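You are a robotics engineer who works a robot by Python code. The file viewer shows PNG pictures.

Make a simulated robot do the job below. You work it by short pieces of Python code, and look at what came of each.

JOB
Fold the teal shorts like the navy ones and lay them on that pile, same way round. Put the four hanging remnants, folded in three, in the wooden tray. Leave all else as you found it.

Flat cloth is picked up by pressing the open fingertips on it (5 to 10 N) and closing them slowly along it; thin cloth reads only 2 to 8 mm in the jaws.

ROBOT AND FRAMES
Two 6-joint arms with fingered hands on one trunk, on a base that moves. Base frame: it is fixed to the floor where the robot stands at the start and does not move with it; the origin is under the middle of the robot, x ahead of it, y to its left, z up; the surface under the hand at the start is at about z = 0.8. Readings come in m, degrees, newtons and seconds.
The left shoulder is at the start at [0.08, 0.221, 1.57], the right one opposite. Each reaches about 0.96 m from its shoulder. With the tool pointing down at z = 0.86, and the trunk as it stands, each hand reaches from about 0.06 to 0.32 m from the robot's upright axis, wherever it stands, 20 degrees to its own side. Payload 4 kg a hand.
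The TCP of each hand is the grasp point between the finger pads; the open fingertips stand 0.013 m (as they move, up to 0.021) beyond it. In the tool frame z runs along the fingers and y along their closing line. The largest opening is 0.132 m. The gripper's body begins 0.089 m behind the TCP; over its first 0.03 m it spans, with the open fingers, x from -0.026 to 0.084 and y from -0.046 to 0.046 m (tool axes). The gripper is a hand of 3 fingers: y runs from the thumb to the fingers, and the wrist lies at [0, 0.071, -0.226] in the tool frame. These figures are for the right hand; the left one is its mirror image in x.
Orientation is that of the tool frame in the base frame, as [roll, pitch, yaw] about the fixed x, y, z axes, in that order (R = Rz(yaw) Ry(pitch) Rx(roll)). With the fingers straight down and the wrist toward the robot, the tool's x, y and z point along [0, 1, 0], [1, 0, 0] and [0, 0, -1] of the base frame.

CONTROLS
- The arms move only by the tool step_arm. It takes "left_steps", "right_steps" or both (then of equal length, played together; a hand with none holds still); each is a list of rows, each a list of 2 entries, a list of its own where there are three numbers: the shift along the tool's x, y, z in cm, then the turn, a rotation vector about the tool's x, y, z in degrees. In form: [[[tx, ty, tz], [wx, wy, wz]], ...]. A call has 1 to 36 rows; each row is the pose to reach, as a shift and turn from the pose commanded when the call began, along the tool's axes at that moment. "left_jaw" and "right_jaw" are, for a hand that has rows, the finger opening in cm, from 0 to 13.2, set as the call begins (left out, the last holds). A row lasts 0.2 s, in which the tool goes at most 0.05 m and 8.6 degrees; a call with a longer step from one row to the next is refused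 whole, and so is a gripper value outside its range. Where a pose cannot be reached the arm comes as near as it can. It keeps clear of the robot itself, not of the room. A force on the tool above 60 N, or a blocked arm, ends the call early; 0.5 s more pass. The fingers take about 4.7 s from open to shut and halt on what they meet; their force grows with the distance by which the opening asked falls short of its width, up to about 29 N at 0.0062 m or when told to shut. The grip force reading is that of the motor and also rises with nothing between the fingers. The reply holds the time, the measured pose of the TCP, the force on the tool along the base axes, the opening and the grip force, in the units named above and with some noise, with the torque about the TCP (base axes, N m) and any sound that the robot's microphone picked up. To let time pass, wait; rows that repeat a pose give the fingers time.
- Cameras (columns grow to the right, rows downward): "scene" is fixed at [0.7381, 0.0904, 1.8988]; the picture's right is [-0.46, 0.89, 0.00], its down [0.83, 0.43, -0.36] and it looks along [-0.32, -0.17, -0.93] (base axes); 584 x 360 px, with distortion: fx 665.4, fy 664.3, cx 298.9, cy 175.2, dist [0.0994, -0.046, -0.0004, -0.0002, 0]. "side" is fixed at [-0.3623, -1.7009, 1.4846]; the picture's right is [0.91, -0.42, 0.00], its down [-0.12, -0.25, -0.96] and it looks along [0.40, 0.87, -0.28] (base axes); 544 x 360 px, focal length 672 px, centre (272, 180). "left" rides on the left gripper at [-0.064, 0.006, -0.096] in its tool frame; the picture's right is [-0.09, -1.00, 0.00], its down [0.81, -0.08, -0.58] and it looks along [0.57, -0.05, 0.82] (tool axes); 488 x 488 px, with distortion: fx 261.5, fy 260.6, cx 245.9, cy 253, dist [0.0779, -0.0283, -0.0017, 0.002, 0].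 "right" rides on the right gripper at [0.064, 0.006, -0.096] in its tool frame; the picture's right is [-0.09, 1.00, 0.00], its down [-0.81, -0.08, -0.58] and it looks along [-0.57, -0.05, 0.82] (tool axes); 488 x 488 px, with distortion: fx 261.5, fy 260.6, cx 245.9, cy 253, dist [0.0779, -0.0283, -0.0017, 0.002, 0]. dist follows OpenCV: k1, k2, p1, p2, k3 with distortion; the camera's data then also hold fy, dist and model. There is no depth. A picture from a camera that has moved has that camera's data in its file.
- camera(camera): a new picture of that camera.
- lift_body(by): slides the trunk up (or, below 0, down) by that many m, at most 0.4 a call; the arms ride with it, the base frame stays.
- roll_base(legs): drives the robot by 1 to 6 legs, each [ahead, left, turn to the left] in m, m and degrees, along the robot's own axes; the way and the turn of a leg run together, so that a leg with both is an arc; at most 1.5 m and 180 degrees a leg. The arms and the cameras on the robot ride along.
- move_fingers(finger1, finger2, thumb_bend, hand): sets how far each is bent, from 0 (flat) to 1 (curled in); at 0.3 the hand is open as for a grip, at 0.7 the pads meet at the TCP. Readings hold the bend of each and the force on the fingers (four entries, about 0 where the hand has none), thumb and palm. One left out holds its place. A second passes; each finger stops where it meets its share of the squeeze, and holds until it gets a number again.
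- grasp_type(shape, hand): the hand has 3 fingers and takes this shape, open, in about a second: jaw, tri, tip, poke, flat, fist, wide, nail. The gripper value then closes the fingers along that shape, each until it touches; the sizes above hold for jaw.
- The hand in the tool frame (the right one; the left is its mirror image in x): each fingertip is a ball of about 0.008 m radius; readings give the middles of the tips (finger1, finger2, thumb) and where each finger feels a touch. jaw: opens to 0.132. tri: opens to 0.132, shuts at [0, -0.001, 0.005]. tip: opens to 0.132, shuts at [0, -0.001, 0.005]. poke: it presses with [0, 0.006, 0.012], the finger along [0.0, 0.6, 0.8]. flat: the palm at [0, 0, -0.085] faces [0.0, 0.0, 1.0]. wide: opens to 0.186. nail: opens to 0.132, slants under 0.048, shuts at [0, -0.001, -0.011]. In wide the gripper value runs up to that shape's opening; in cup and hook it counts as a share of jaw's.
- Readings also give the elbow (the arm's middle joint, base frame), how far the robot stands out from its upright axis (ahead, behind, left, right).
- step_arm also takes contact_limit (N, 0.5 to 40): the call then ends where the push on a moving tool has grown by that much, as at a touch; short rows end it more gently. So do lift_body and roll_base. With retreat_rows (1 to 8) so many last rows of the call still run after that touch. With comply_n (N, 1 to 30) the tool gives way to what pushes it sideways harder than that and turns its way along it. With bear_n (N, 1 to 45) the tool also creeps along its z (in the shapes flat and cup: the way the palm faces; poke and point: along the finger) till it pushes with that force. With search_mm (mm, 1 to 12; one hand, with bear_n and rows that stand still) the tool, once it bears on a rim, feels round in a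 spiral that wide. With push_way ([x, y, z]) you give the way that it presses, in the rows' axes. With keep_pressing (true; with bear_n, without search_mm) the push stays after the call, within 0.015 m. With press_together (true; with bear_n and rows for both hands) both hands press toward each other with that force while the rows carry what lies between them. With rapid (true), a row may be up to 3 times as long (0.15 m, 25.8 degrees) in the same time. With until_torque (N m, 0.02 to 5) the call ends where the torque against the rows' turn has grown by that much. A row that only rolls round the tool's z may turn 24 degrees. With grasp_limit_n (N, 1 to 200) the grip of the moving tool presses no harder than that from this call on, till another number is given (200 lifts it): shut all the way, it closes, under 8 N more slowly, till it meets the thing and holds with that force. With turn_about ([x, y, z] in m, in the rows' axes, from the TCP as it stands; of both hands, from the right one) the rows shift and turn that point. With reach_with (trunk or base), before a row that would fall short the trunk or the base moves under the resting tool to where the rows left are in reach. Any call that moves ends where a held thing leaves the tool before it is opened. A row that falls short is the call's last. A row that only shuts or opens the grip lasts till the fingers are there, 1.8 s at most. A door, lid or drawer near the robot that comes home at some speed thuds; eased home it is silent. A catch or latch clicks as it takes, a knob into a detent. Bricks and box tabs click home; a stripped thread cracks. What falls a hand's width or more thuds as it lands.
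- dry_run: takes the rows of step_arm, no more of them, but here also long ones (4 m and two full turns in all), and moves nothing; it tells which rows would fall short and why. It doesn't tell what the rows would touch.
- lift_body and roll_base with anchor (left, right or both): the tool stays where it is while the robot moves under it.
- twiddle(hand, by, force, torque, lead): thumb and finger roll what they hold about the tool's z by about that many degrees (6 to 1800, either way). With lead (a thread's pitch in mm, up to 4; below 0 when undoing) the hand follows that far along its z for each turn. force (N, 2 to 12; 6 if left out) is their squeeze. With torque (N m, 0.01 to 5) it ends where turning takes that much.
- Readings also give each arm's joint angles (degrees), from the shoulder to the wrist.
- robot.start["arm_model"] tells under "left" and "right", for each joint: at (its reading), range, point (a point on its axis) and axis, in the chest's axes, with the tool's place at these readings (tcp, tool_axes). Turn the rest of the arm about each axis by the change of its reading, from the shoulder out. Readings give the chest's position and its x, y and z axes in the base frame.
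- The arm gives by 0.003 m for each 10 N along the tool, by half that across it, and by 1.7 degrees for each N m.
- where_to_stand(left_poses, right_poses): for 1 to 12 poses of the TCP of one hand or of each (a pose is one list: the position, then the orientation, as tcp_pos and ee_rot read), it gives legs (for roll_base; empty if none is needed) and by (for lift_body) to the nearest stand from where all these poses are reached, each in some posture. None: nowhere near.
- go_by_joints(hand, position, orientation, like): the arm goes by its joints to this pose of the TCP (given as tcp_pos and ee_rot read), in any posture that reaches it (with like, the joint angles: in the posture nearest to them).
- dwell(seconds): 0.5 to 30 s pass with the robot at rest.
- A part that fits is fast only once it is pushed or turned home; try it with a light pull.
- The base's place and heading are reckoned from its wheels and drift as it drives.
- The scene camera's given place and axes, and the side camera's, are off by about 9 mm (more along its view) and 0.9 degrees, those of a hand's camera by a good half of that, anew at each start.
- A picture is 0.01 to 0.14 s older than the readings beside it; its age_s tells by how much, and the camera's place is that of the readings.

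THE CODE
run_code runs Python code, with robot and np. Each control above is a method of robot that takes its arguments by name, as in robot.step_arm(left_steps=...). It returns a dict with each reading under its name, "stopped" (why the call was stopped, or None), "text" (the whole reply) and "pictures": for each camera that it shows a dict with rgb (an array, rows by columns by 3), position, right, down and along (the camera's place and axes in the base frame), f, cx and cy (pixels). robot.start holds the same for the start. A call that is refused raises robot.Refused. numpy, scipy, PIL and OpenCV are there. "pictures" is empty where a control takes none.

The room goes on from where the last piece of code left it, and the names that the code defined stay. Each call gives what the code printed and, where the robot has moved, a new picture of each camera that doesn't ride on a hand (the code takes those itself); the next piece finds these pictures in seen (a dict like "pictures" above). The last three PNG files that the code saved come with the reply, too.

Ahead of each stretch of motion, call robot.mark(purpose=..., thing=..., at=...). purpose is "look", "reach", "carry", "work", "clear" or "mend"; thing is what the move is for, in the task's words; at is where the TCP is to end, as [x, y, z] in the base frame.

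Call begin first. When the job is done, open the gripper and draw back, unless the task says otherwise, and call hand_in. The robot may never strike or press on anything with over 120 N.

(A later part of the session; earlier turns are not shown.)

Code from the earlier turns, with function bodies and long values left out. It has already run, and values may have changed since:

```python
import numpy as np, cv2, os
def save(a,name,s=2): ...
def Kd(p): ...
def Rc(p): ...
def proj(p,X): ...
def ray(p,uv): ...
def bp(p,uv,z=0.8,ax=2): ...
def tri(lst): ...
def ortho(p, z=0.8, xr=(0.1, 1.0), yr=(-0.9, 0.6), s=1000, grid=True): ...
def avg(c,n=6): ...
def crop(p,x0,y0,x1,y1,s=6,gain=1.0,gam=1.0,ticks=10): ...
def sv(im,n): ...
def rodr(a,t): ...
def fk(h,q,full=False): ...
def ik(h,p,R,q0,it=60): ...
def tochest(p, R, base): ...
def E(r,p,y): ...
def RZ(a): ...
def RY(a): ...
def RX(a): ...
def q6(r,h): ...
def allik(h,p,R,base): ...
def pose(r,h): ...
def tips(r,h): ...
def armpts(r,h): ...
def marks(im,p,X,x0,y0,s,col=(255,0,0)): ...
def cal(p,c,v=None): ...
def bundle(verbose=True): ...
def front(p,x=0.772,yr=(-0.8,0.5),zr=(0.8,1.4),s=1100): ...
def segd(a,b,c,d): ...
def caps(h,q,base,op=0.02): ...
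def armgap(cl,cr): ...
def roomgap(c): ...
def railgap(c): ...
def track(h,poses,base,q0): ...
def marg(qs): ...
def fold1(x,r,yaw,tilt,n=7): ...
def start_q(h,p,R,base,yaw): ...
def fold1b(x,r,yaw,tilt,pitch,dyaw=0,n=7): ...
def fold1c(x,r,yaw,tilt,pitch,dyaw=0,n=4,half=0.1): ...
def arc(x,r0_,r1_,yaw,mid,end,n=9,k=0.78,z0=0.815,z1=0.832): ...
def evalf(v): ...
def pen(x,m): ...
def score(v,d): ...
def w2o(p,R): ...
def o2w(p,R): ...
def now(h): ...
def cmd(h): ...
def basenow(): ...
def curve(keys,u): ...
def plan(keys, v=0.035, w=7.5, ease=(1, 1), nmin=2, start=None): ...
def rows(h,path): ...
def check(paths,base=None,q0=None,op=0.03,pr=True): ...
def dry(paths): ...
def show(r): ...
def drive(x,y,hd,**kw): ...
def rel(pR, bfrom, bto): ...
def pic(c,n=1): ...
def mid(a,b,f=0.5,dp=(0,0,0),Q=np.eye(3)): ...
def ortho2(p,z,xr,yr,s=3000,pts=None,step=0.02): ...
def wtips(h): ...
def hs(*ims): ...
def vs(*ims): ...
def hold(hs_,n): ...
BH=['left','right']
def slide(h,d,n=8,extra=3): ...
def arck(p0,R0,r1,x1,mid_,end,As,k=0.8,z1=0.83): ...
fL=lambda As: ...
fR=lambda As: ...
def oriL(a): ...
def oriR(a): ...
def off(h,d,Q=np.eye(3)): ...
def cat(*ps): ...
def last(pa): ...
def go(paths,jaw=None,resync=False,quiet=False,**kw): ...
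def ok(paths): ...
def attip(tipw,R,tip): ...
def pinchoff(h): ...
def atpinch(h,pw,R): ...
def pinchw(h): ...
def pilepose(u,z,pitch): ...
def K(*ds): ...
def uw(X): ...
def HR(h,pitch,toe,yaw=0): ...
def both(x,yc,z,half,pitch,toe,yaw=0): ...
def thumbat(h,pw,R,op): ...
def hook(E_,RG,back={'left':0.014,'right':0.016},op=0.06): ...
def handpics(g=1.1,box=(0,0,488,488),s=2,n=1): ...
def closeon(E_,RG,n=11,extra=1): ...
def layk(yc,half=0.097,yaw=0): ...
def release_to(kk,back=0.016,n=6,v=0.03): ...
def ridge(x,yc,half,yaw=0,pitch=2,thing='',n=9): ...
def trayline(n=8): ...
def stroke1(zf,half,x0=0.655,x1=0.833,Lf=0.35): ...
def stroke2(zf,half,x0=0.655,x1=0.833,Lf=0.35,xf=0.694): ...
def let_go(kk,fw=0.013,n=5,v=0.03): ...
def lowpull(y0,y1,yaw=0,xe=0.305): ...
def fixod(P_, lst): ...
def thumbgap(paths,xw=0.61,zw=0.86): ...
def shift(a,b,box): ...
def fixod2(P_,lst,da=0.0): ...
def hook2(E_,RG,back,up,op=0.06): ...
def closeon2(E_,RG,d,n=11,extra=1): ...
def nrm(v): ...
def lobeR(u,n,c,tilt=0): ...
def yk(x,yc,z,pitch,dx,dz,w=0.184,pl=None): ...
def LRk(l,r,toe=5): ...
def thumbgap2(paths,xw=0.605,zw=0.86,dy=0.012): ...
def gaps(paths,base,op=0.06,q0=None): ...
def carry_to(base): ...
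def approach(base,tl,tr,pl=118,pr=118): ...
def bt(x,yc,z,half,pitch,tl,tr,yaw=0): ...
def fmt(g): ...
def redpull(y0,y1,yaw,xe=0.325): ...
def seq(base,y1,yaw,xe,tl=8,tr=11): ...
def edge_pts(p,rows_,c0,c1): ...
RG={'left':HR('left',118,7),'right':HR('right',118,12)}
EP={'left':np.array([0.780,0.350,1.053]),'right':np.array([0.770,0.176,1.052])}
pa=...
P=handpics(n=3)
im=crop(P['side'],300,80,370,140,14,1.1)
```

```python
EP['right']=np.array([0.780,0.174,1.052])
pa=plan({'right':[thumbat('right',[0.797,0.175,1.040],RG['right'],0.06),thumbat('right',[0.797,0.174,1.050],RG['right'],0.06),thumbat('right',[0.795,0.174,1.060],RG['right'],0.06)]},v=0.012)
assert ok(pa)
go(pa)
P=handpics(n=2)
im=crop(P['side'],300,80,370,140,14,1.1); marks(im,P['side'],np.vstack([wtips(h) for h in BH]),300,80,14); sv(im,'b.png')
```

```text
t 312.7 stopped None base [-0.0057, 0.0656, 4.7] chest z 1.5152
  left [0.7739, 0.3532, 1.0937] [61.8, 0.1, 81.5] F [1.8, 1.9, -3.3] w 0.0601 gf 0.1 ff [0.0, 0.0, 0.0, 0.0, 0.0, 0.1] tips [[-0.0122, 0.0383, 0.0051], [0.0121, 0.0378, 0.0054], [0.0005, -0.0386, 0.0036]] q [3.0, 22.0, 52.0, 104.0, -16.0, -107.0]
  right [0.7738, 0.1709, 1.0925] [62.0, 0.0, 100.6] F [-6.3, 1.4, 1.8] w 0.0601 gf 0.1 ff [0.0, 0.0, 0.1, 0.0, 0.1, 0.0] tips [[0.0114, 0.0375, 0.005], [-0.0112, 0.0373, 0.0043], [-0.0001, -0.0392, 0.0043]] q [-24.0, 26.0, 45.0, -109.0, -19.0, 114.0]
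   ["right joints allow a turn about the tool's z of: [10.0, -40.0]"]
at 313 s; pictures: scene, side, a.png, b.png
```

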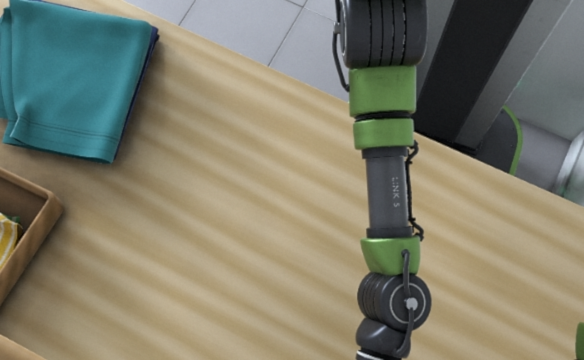

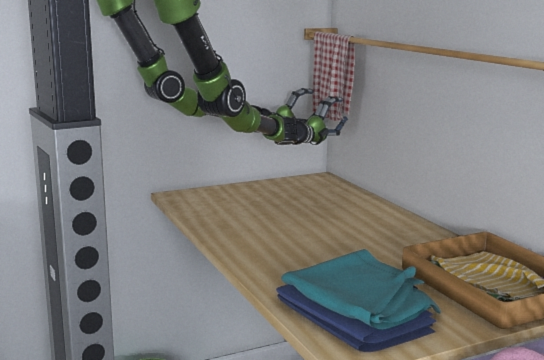

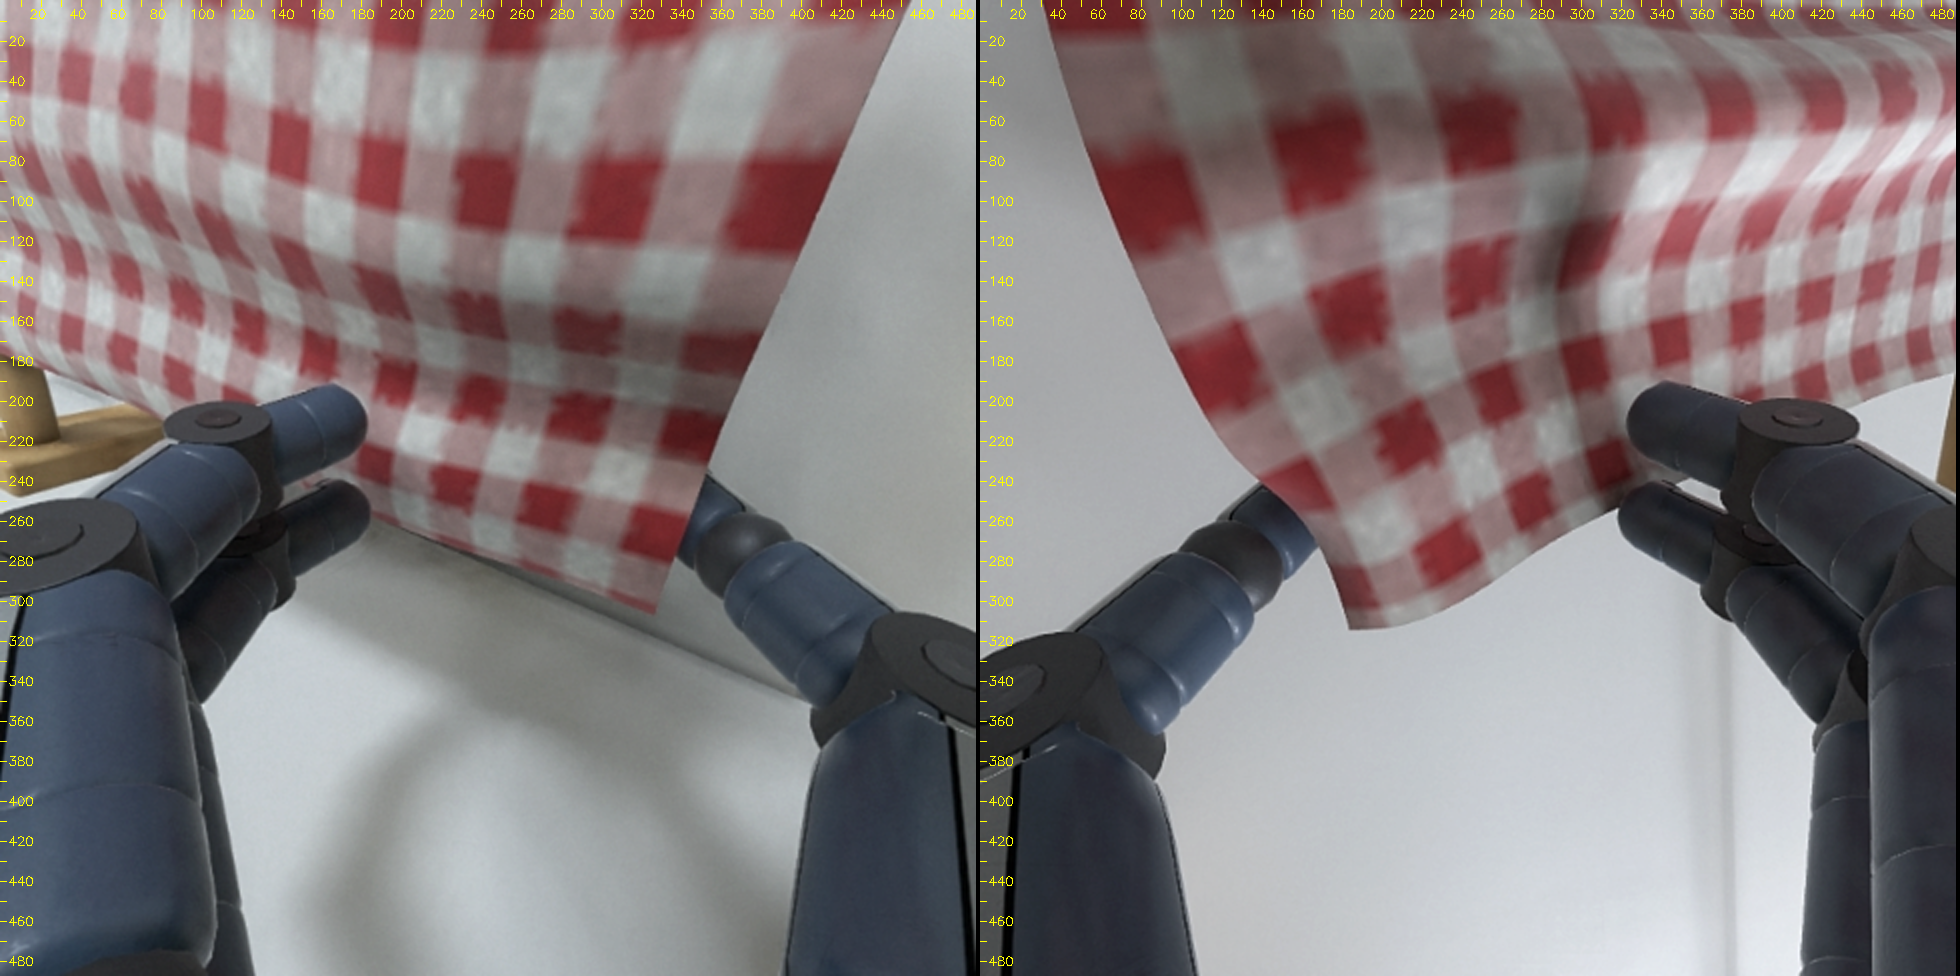

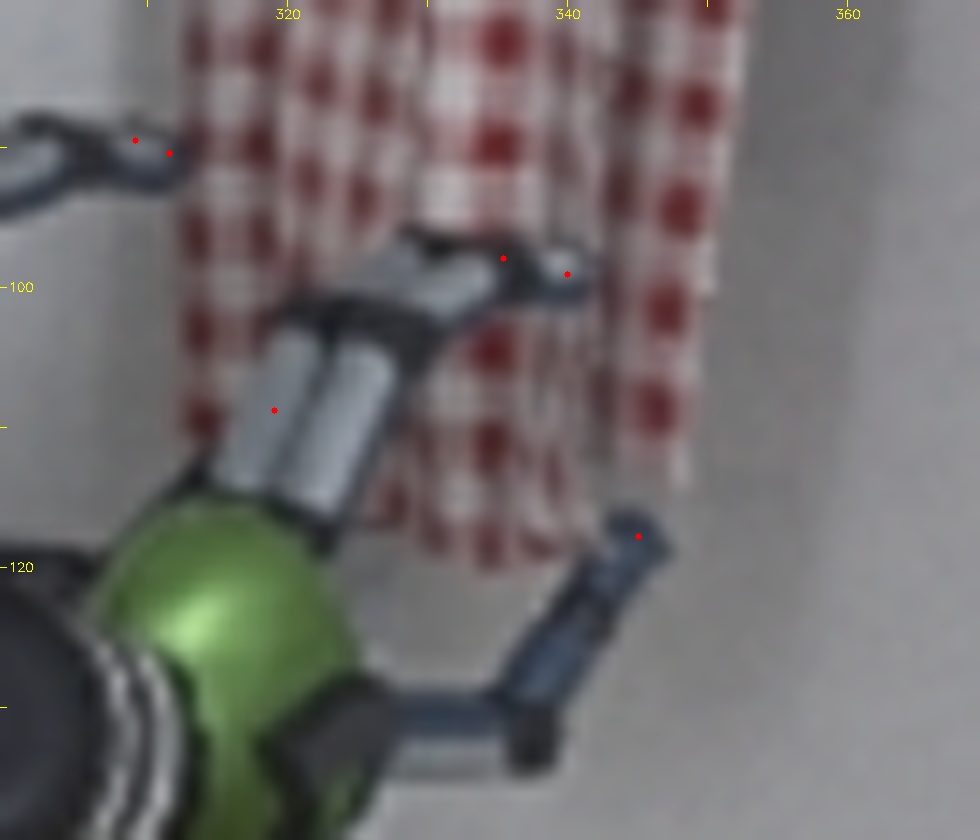

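```python
robot.mark(purpose='reach',thing='red remnant',at=[0.776,0.262,1.078])
pa=closeon2(EP,RG,{'left':[0.001,0,0.016],'right':[-0.001,0,0.016]})
print(fmt(gaps(pa,basenow(),0.0)[0]))
assert ok(pa)
go(pa,jaw=0)
P=handpics(n=2)
im=crop(P['side'],300,80,370,140,14,1.1); sv(im,'b.png')
```

```text
{'err': 0.0002, 'wall': 0.024, 'arm': 0.032, 'marg': [42, 33], 'q5': [16, 19], 'elb': [44, 35], 'dq': [1, 1]}
t 315.8 stopped None base [-0.0057, 0.0656, 4.7] chest z 1.5152
  left [0.7732, 0.3511, 1.0751] [61.8, 0.1, 81.5] F [2.2, 2.2, -2.5] w 0.0 gf 0.1 ff [0.0, 0.1, 0.0, 0.1, 0.0, 0.1] tips [[-0.0118, 0.0066, 0.0068], [0.0123, 0.0064, 0.0058], [0.0, -0.0055, 0.0063]] q [3.0, 24.0, 46.0, 118.0, -18.0, -122.0]
  right [0.7714, 0.1734, 1.0743] [61.9, 0.0, 100.5] F [-6.5, 1.0, 2.1] w 0.0 gf 29.2 ff [0.1, 0.0, 0.0, 0.1, 0.0, 0.1] tips [[0.0117, 0.004, 0.0053], [-0.0115, 0.0046, 0.0059], [-0.0002, -0.0037, 0.0037]] q [-24.0, 29.0, 37.0, -121.0, -21.0, 127.0]
   ["left joints allow a turn about the tool's z of: [0.0, -40.0]", "right joints allow a turn about the tool's z of: [0.0, -30.0]"]
at 317 s; pictures: scene, side, a.png, b.png
```

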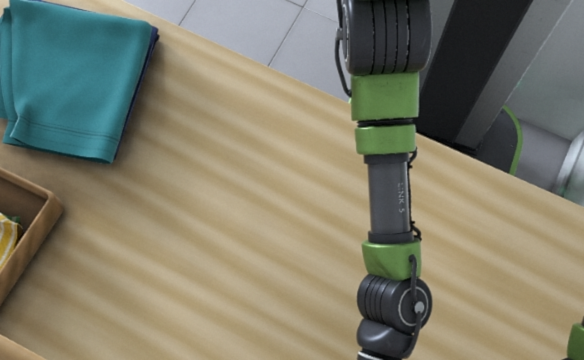

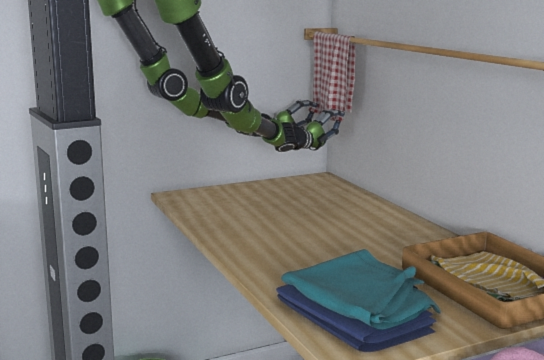

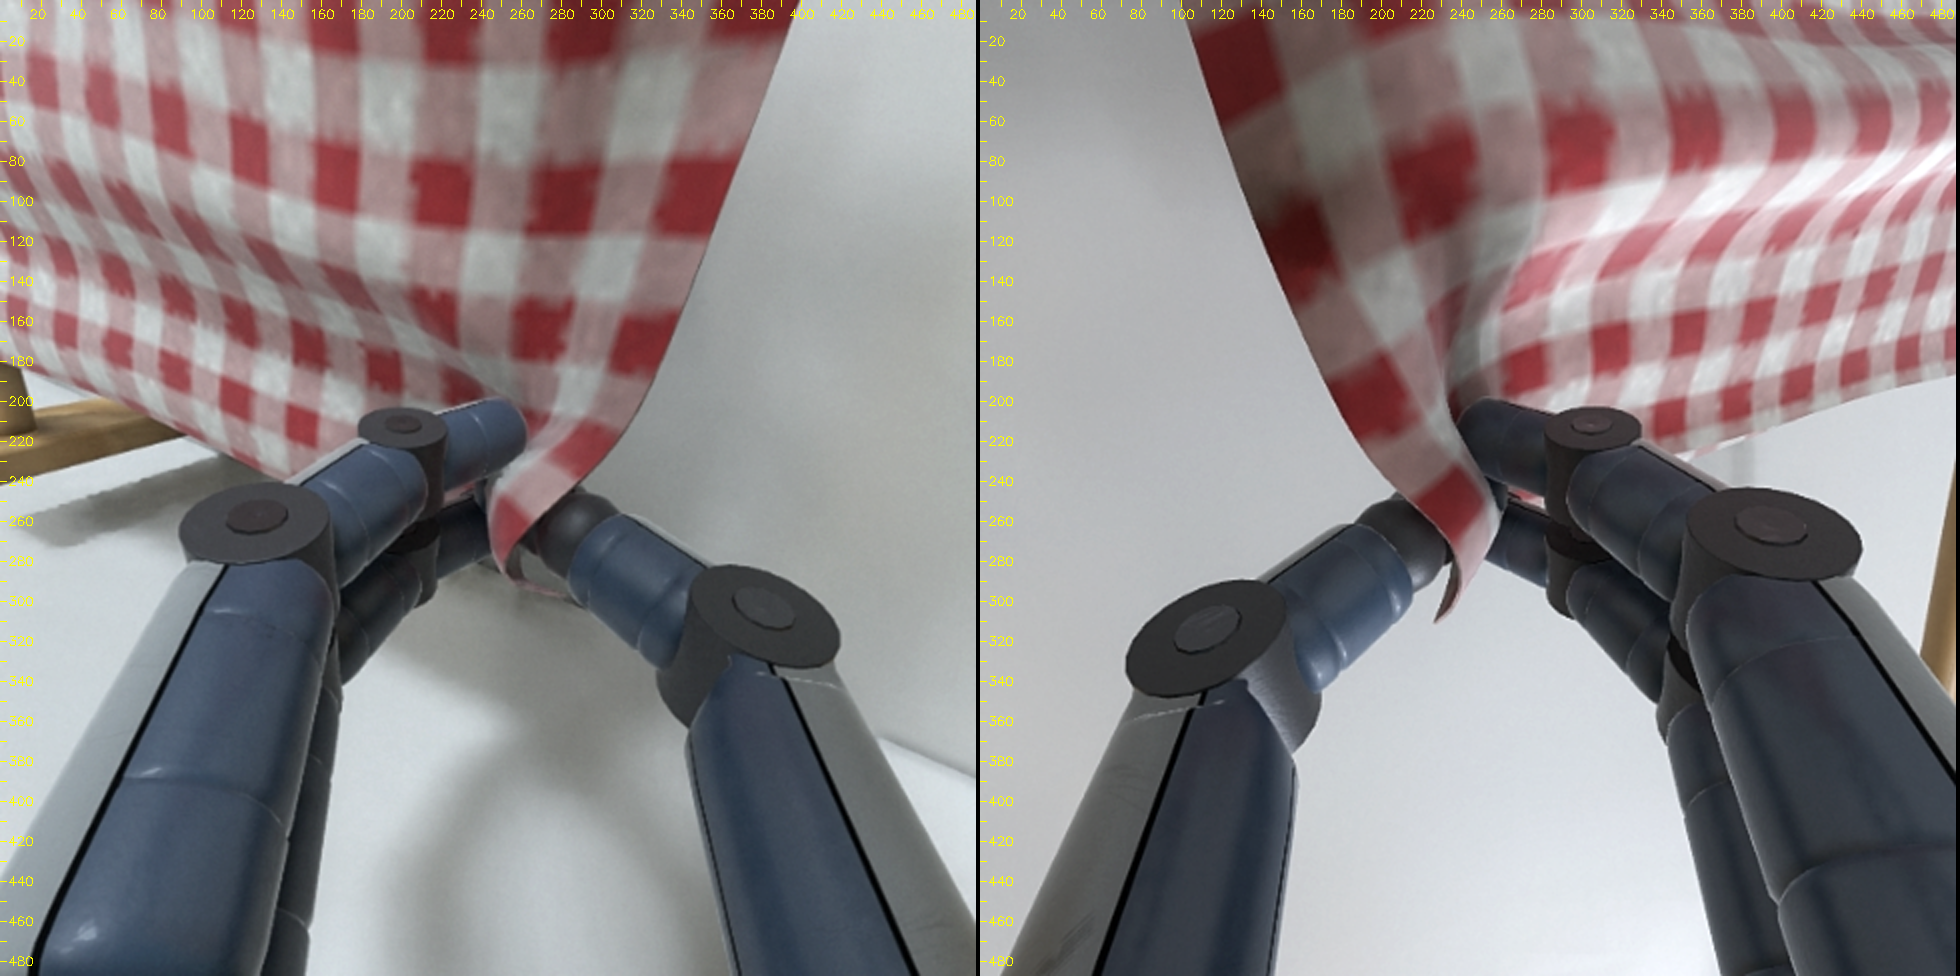

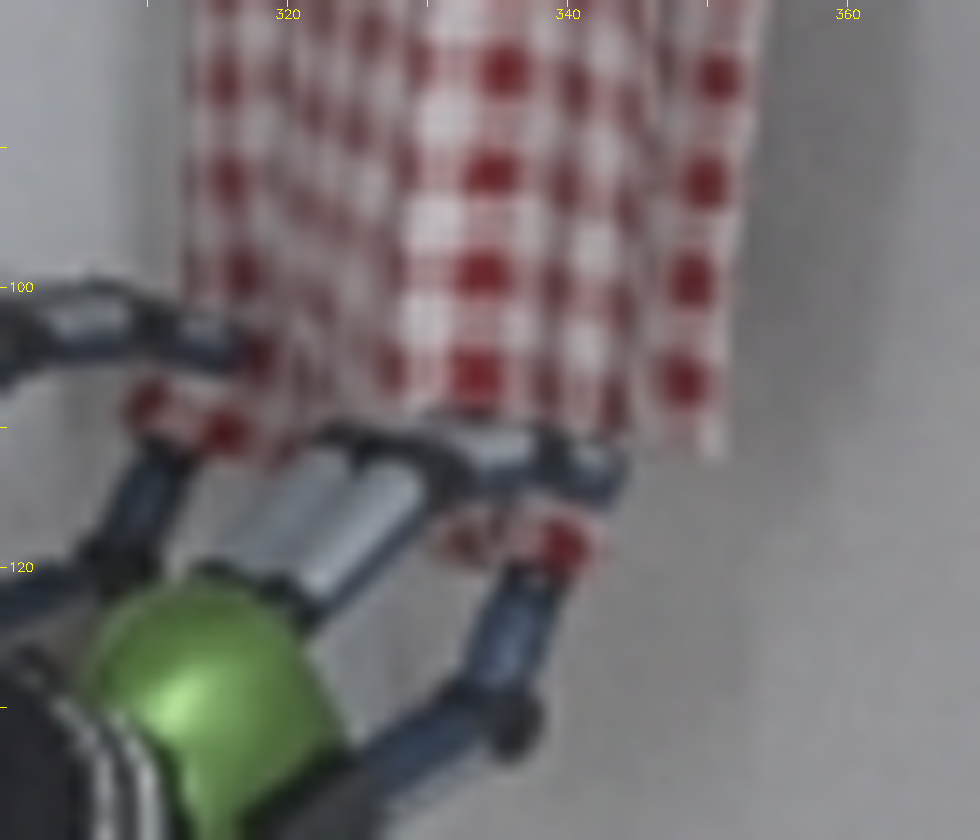

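```python
def redpull(y0,y1,yaw,xe):
    f=lambda t:y0+(y1-y0)*t
    return K(bt(0.70,f(0.12),1.06,.092,108,7,12),bt(0.60,f(0.35),1.03,.094,94,9,10,yaw*0.3),bt(0.46,f(0.75),0.955,.095,70,10,9,yaw*0.8),bt(xe,y1,0.84,.095,46,8,8,yaw))
pa=plan(redpull(0.262,0.19,7,0.345),v=0.028)
print(fmt(gaps(pa,basenow(),0.0)[0]),len(pa['left']))
assert ok(pa)
robot.mark(purpose='carry',thing='red remnant',at=[0.345,0.19,0.84])
go(pa)
P=handpics(n=2)
sv(crop(P['side'],200,130,420,260,7,1.1),'b.png')
```

```text
{'err': 0.0002, 'wall': 0.027, 'arm': 0.03, 'marg': [35, 39], 'q5': [16, 19], 'elb': [49, 41], 'dq': [25, 24]} 21
t 322.5 stopped None base [-0.0057, 0.0656, 4.7] chest z 1.5152
  left [0.3334, 0.2844, 0.8397] [134.1, 0.1, 87.6] F [3.2, 0.1, 0.9] w 0.0 gf 28.3 ff [0.0, 0.0, 0.0, 0.0, 0.0, 0.1] tips [[-0.0118, 0.0024, 0.0055], [0.0129, 0.0043, 0.0045], [0.0004, -0.0004, 0.0035]] q [-12.0, -30.0, 105.0, -0.0, -70.0, 6.0]
  right [0.3567, 0.0966, 0.8397] [134.0, 0.1, 103.7] F [-2.4, 0.3, 1.8] w 0.0 gf 28.8 ff [0.0, 0.1, 0.0, 0.0, 0.0, 0.1] tips [[0.0117, 0.004, 0.0053], [-0.0115, 0.0046, 0.0059], [0.0001, -0.0021, 0.003]] q [-48.0, -18.0, 98.0, -4.0, -75.0, 40.0]
   ["left joints allow a turn about the tool's z of: [170.0, -60.0]", "right joints allow a turn about the tool's z of: [100.0, -240.0]"]
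at 322 s; pictures: scene, side, a.png, b.png
```

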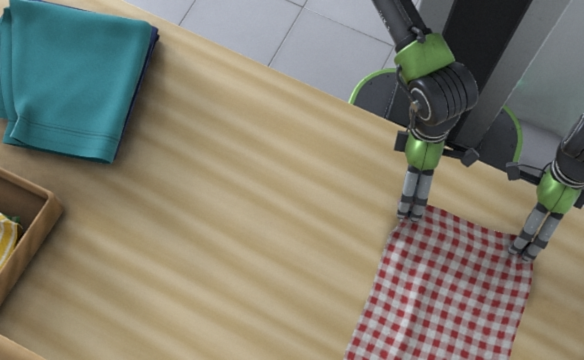

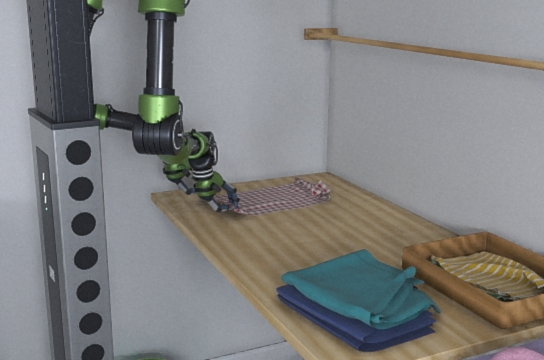

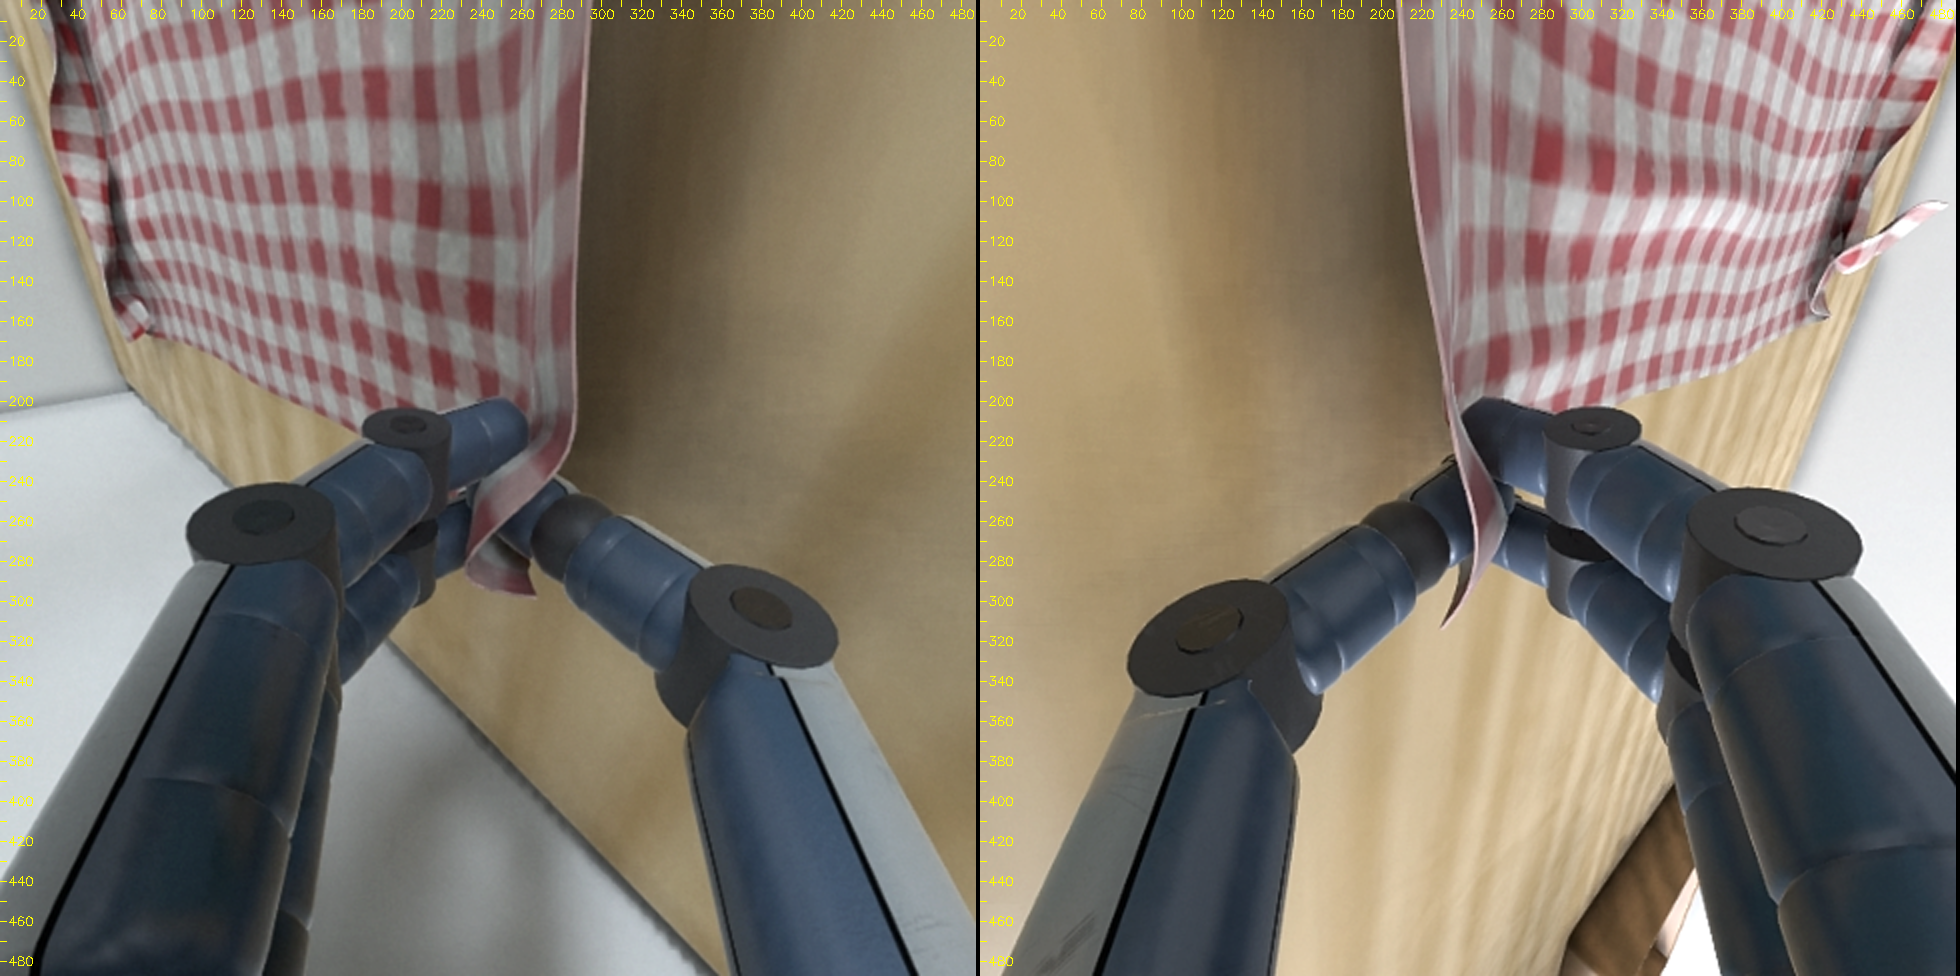

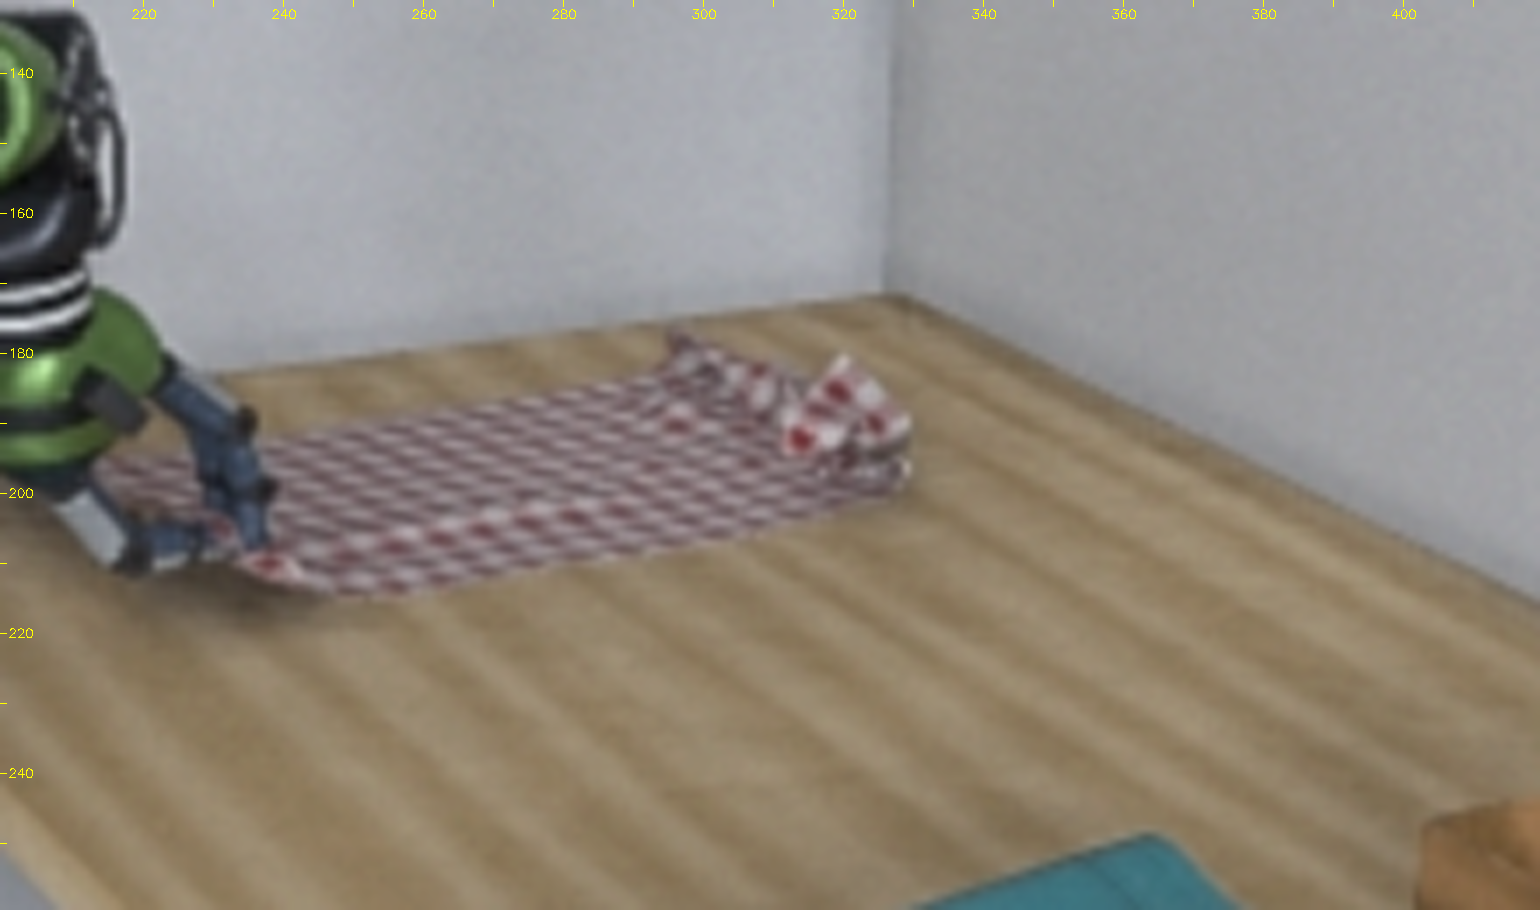

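```python
sv(ortho2(P['scene'],0.802,(0.28,0.66),(0.02,0.40),s=2600),'b.png')
```

```text
at 322 s; pictures: b.png
```

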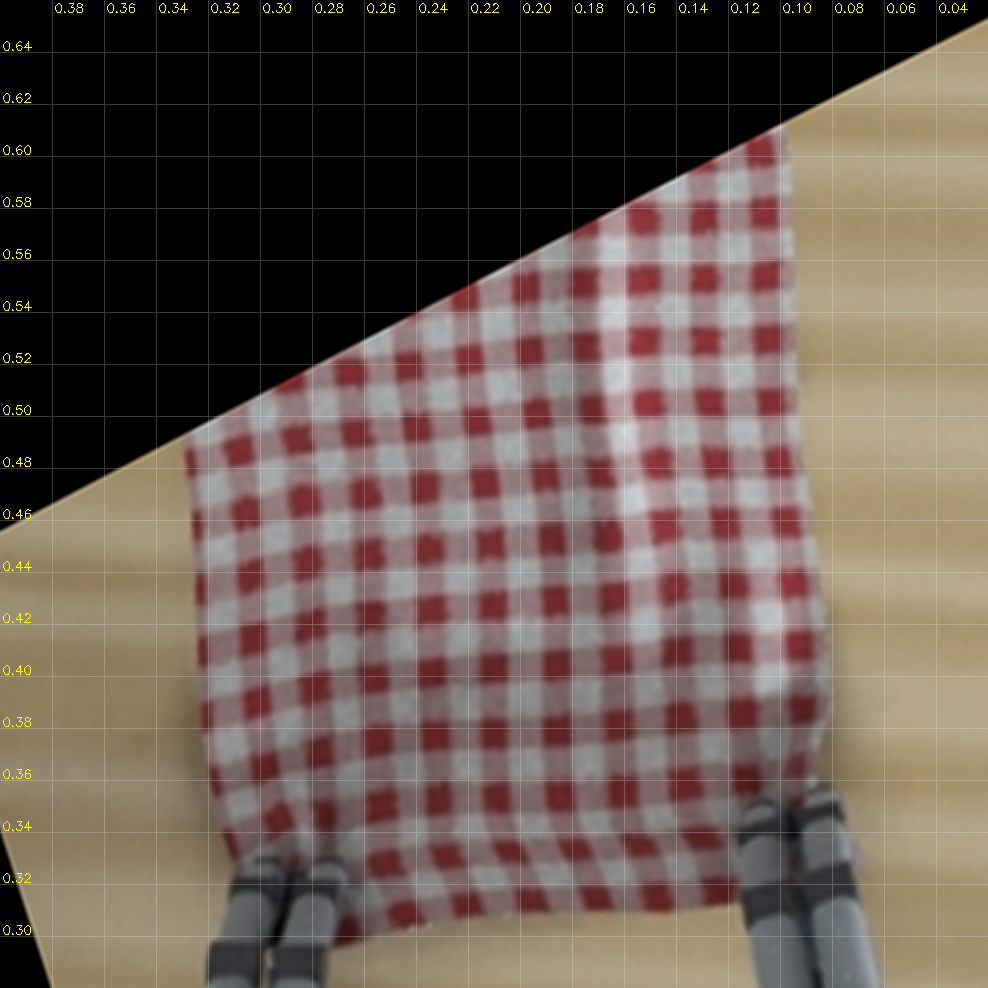

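```python
pa=release_to([both(0.405,0.20,0.878,.097,28,4,6),both(0.478,0.209,0.848,.097,12,0,6)])
print(fmt(gaps(pa,basenow(),0.04)[0]),len(pa['left']))
assert ok(pa)
robot.mark(purpose='reach',thing='red remnant',at=[0.478,0.209,0.848])
go(pa,jaw=4.6)
P=handpics(n=2)
sv(hs(ortho2(P['scene'],0.802,(0.28,0.62),(0.04,0.38),s=1900),ortho2(P['left'],0.802,(0.28,0.62),(0.04,0.38),s=1900),ortho2(P['right'],0.802,(0.28,0.62),(0.04,0.38),s=1900)),'b.png')
```

```text
{'err': 0.0001, 'wall': 0.073, 'arm': 0.012, 'marg': [2, 7], 'q5': [69, 75], 'elb': [75, 65], 'dq': [10, 11]} 14
t 325.8 stopped None base [-0.0057, 0.0656, 4.7] chest z 1.5152
  left [0.4681, 0.3059, 0.848] [168.1, 0.1, 94.6] F [1.3, 0.5, 0.5] w 0.0469 gf 0.1 ff [0.0, 0.1, 0.0, 0.0, 0.0, 0.1] tips [[-0.012, 0.0316, 0.0045], [0.0121, 0.0308, 0.0051], [0.0004, -0.0322, 0.0037]] q [-6.0, 9.0, 76.0, 3.0, -113.0, 6.0]
  right [0.4886, 0.1139, 0.8476] [168.1, 0.2, 94.6] F [-1.0, -0.2, 0.0] w 0.0469 gf 0.1 ff [0.1, 0.1, 0.0, 0.0, 0.2, 0.0] tips [[0.0122, 0.0307, 0.0057], [-0.0119, 0.0307, 0.0049], [-0.0001, -0.0333, 0.0044]] q [-25.0, 17.0, 65.0, 12.0, -108.0, 27.0]
   ["left joints allow a turn about the tool's z of: [180.0, -170.0]", "right joints allow a turn about the tool's z of: [140.0, -200.0]"]
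at 326 s; pictures: scene, side, a.png, b.png
```

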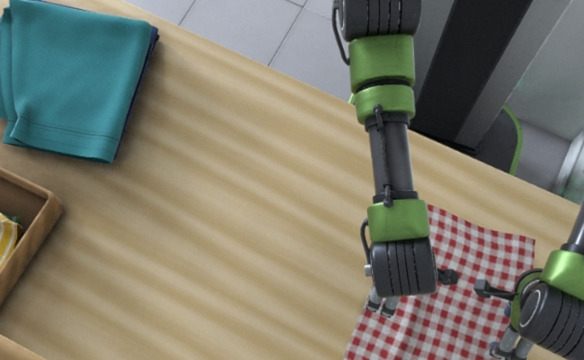

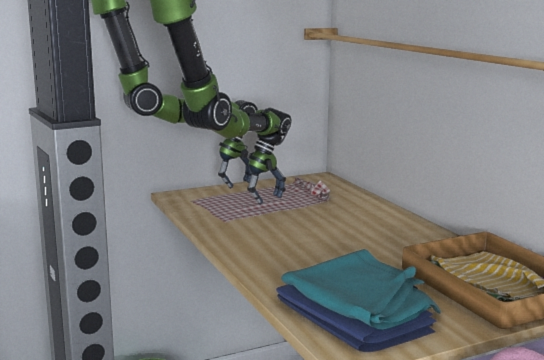

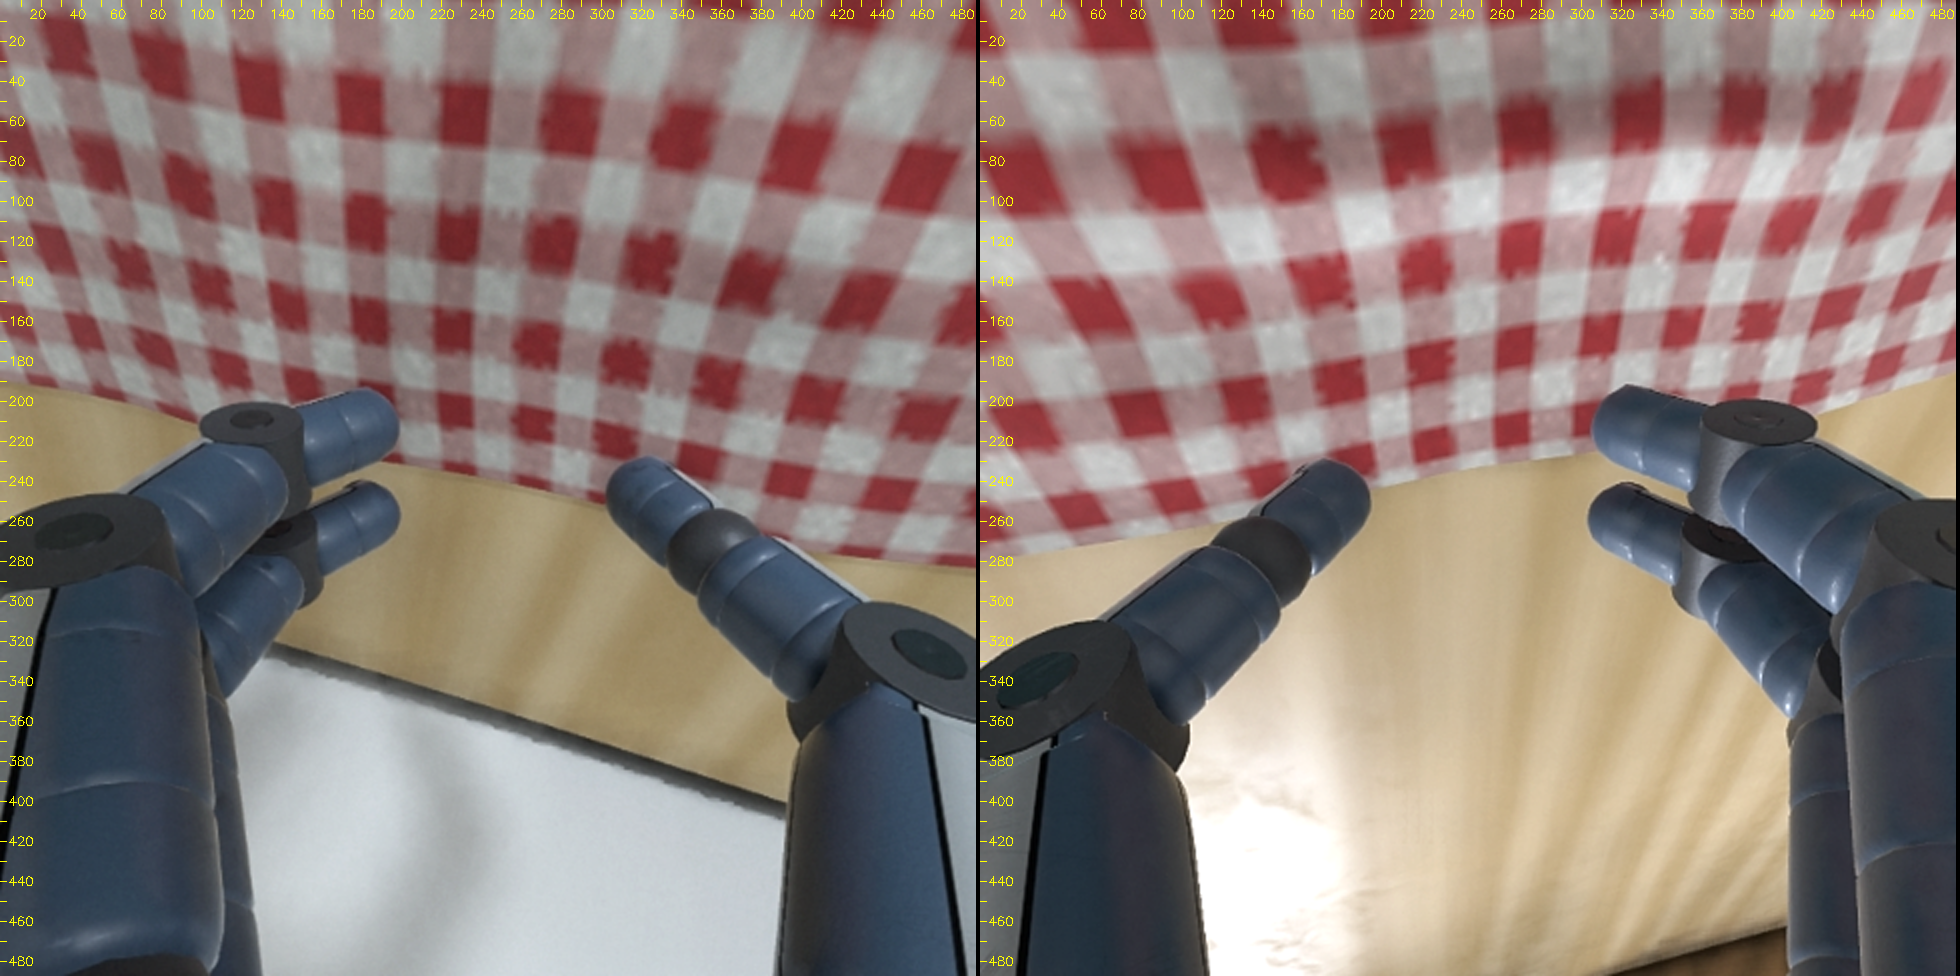

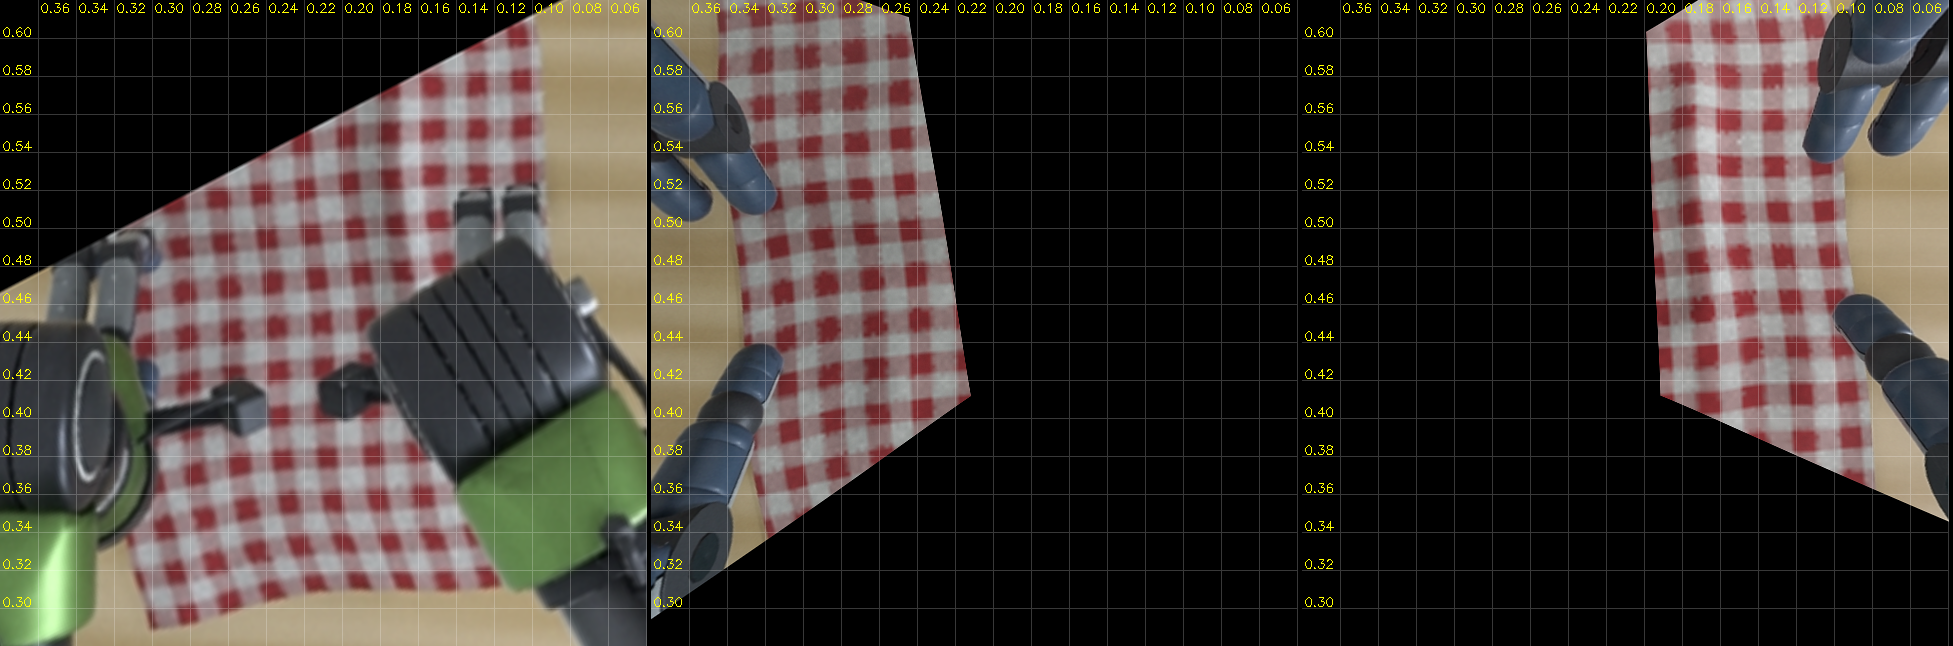

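```python
robot.mark(purpose='reach',thing='red remnant',at=[0.477,0.2115,0.815])
ridge(0.477,0.2115,0.098,5.5,pitch=2,n=11)
P=handpics(n=2)
```

```text
left n 4 err 0.0000 margin 2 |q5|min 112 elbow min 55 max dq 7 end [-5.0, 19.0, 55.0, 3.0, -112.0, 4.0]
right n 4 err 0.0001 margin 8 |q5|min 104 elbow min 40 max dq 9 end [-23.0, 28.0, 40.0, 15.0, -104.0, 23.0]
armgap 0.012 room 0.075 rail 0.154
t 328.6 stopped None base [-0.0057, 0.0656, 4.7] chest z 1.5152
  left [0.4684, 0.3098, 0.8152] [178.4, 0.2, 94.2] F [0.6, 0.4, 8.1] w 0.0468 gf 0.0 ff [0.0, 0.0, 0.0, 0.0, 8.1, 0.0] tips [[-0.012, 0.0316, 0.0045], [0.0121, 0.0308, 0.0051], [0.0004, -0.0322, 0.0037]] q [-5.0, 19.0, 55.0, 3.0, -112.0, 4.0]
  right [0.4876, 0.1153, 0.8153] [178.1, 0.3, 94.4] F [-1.7, -1.2, 6.4] w 0.047 gf 0.1 ff [0.0, 0.0, 0.0, 0.1, 6.4, 0.0] tips [[0.0122, 0.0307, 0.0057], [-0.0119, 0.0307, 0.0049], [0.0005, -0.0325, 0.0042]] q [-24.0, 29.0, 40.0, 15.0, -104.0, 23.0]
   ['left_mean force: [0.24, 0.42, 5.9]', 'left_touch: [-, -, [0.0021, -0.0347, 0.0144]]', 'right_mean force: [-1.19, -1.17, 5.58]', 'right_touch: [-, -, [0.0017, -0.0353, 0.0139]]', "left joints allow a turn about the tool's z of: [180.0, -170.0]", "right joints allow a turn about the tool's z of: [140.0, -200.0]"]
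t 335.8 stopped None base [-0.0057, 0.0656, 4.7] chest z 1.5152
  left [0.4687, 0.3097, 0.8131] [178.0, 0.3, 94.2] F [1.0, 0.1, 1.7] w 0.0 gf 28.7 ff [0.1, 0.0, 0.1, 0.0, 0.1, 0.0] tips [[-0.0121, -0.0044, 0.0034], [0.0124, -0.0041, 0.0034], [0.0, -0.0018, 0.0011]] q [-5.0, 19.0, 55.0, 3.0, -112.0, 4.0]
  right [0.4889, 0.1156, 0.8121] [177.9, 0.2, 94.3] F [1.5, 0.0, 7.2] w 0.0 gf 28.8 ff [0.1, 0.0, 0.1, 0.0, 0.1, 0.0] tips [[0.0122, -0.0046, 0.003], [-0.0114, -0.005, 0.0016], [0.0004, 0.0016, 0.0003]] q [-24.0, 29.0, 39.0, 15.0, -103.0, 23.0]
   ['left_mean force: [1.04, 0.25, 1.59]', 'right_mean force: [1.38, -0.5, 6.63]', "left joints allow a turn about the tool's z of: [180.0, -170.0]", "right joints allow a turn about the tool's z of: [140.0, -200.0]"]
at 337 s; pictures: scene, side, a.png
```

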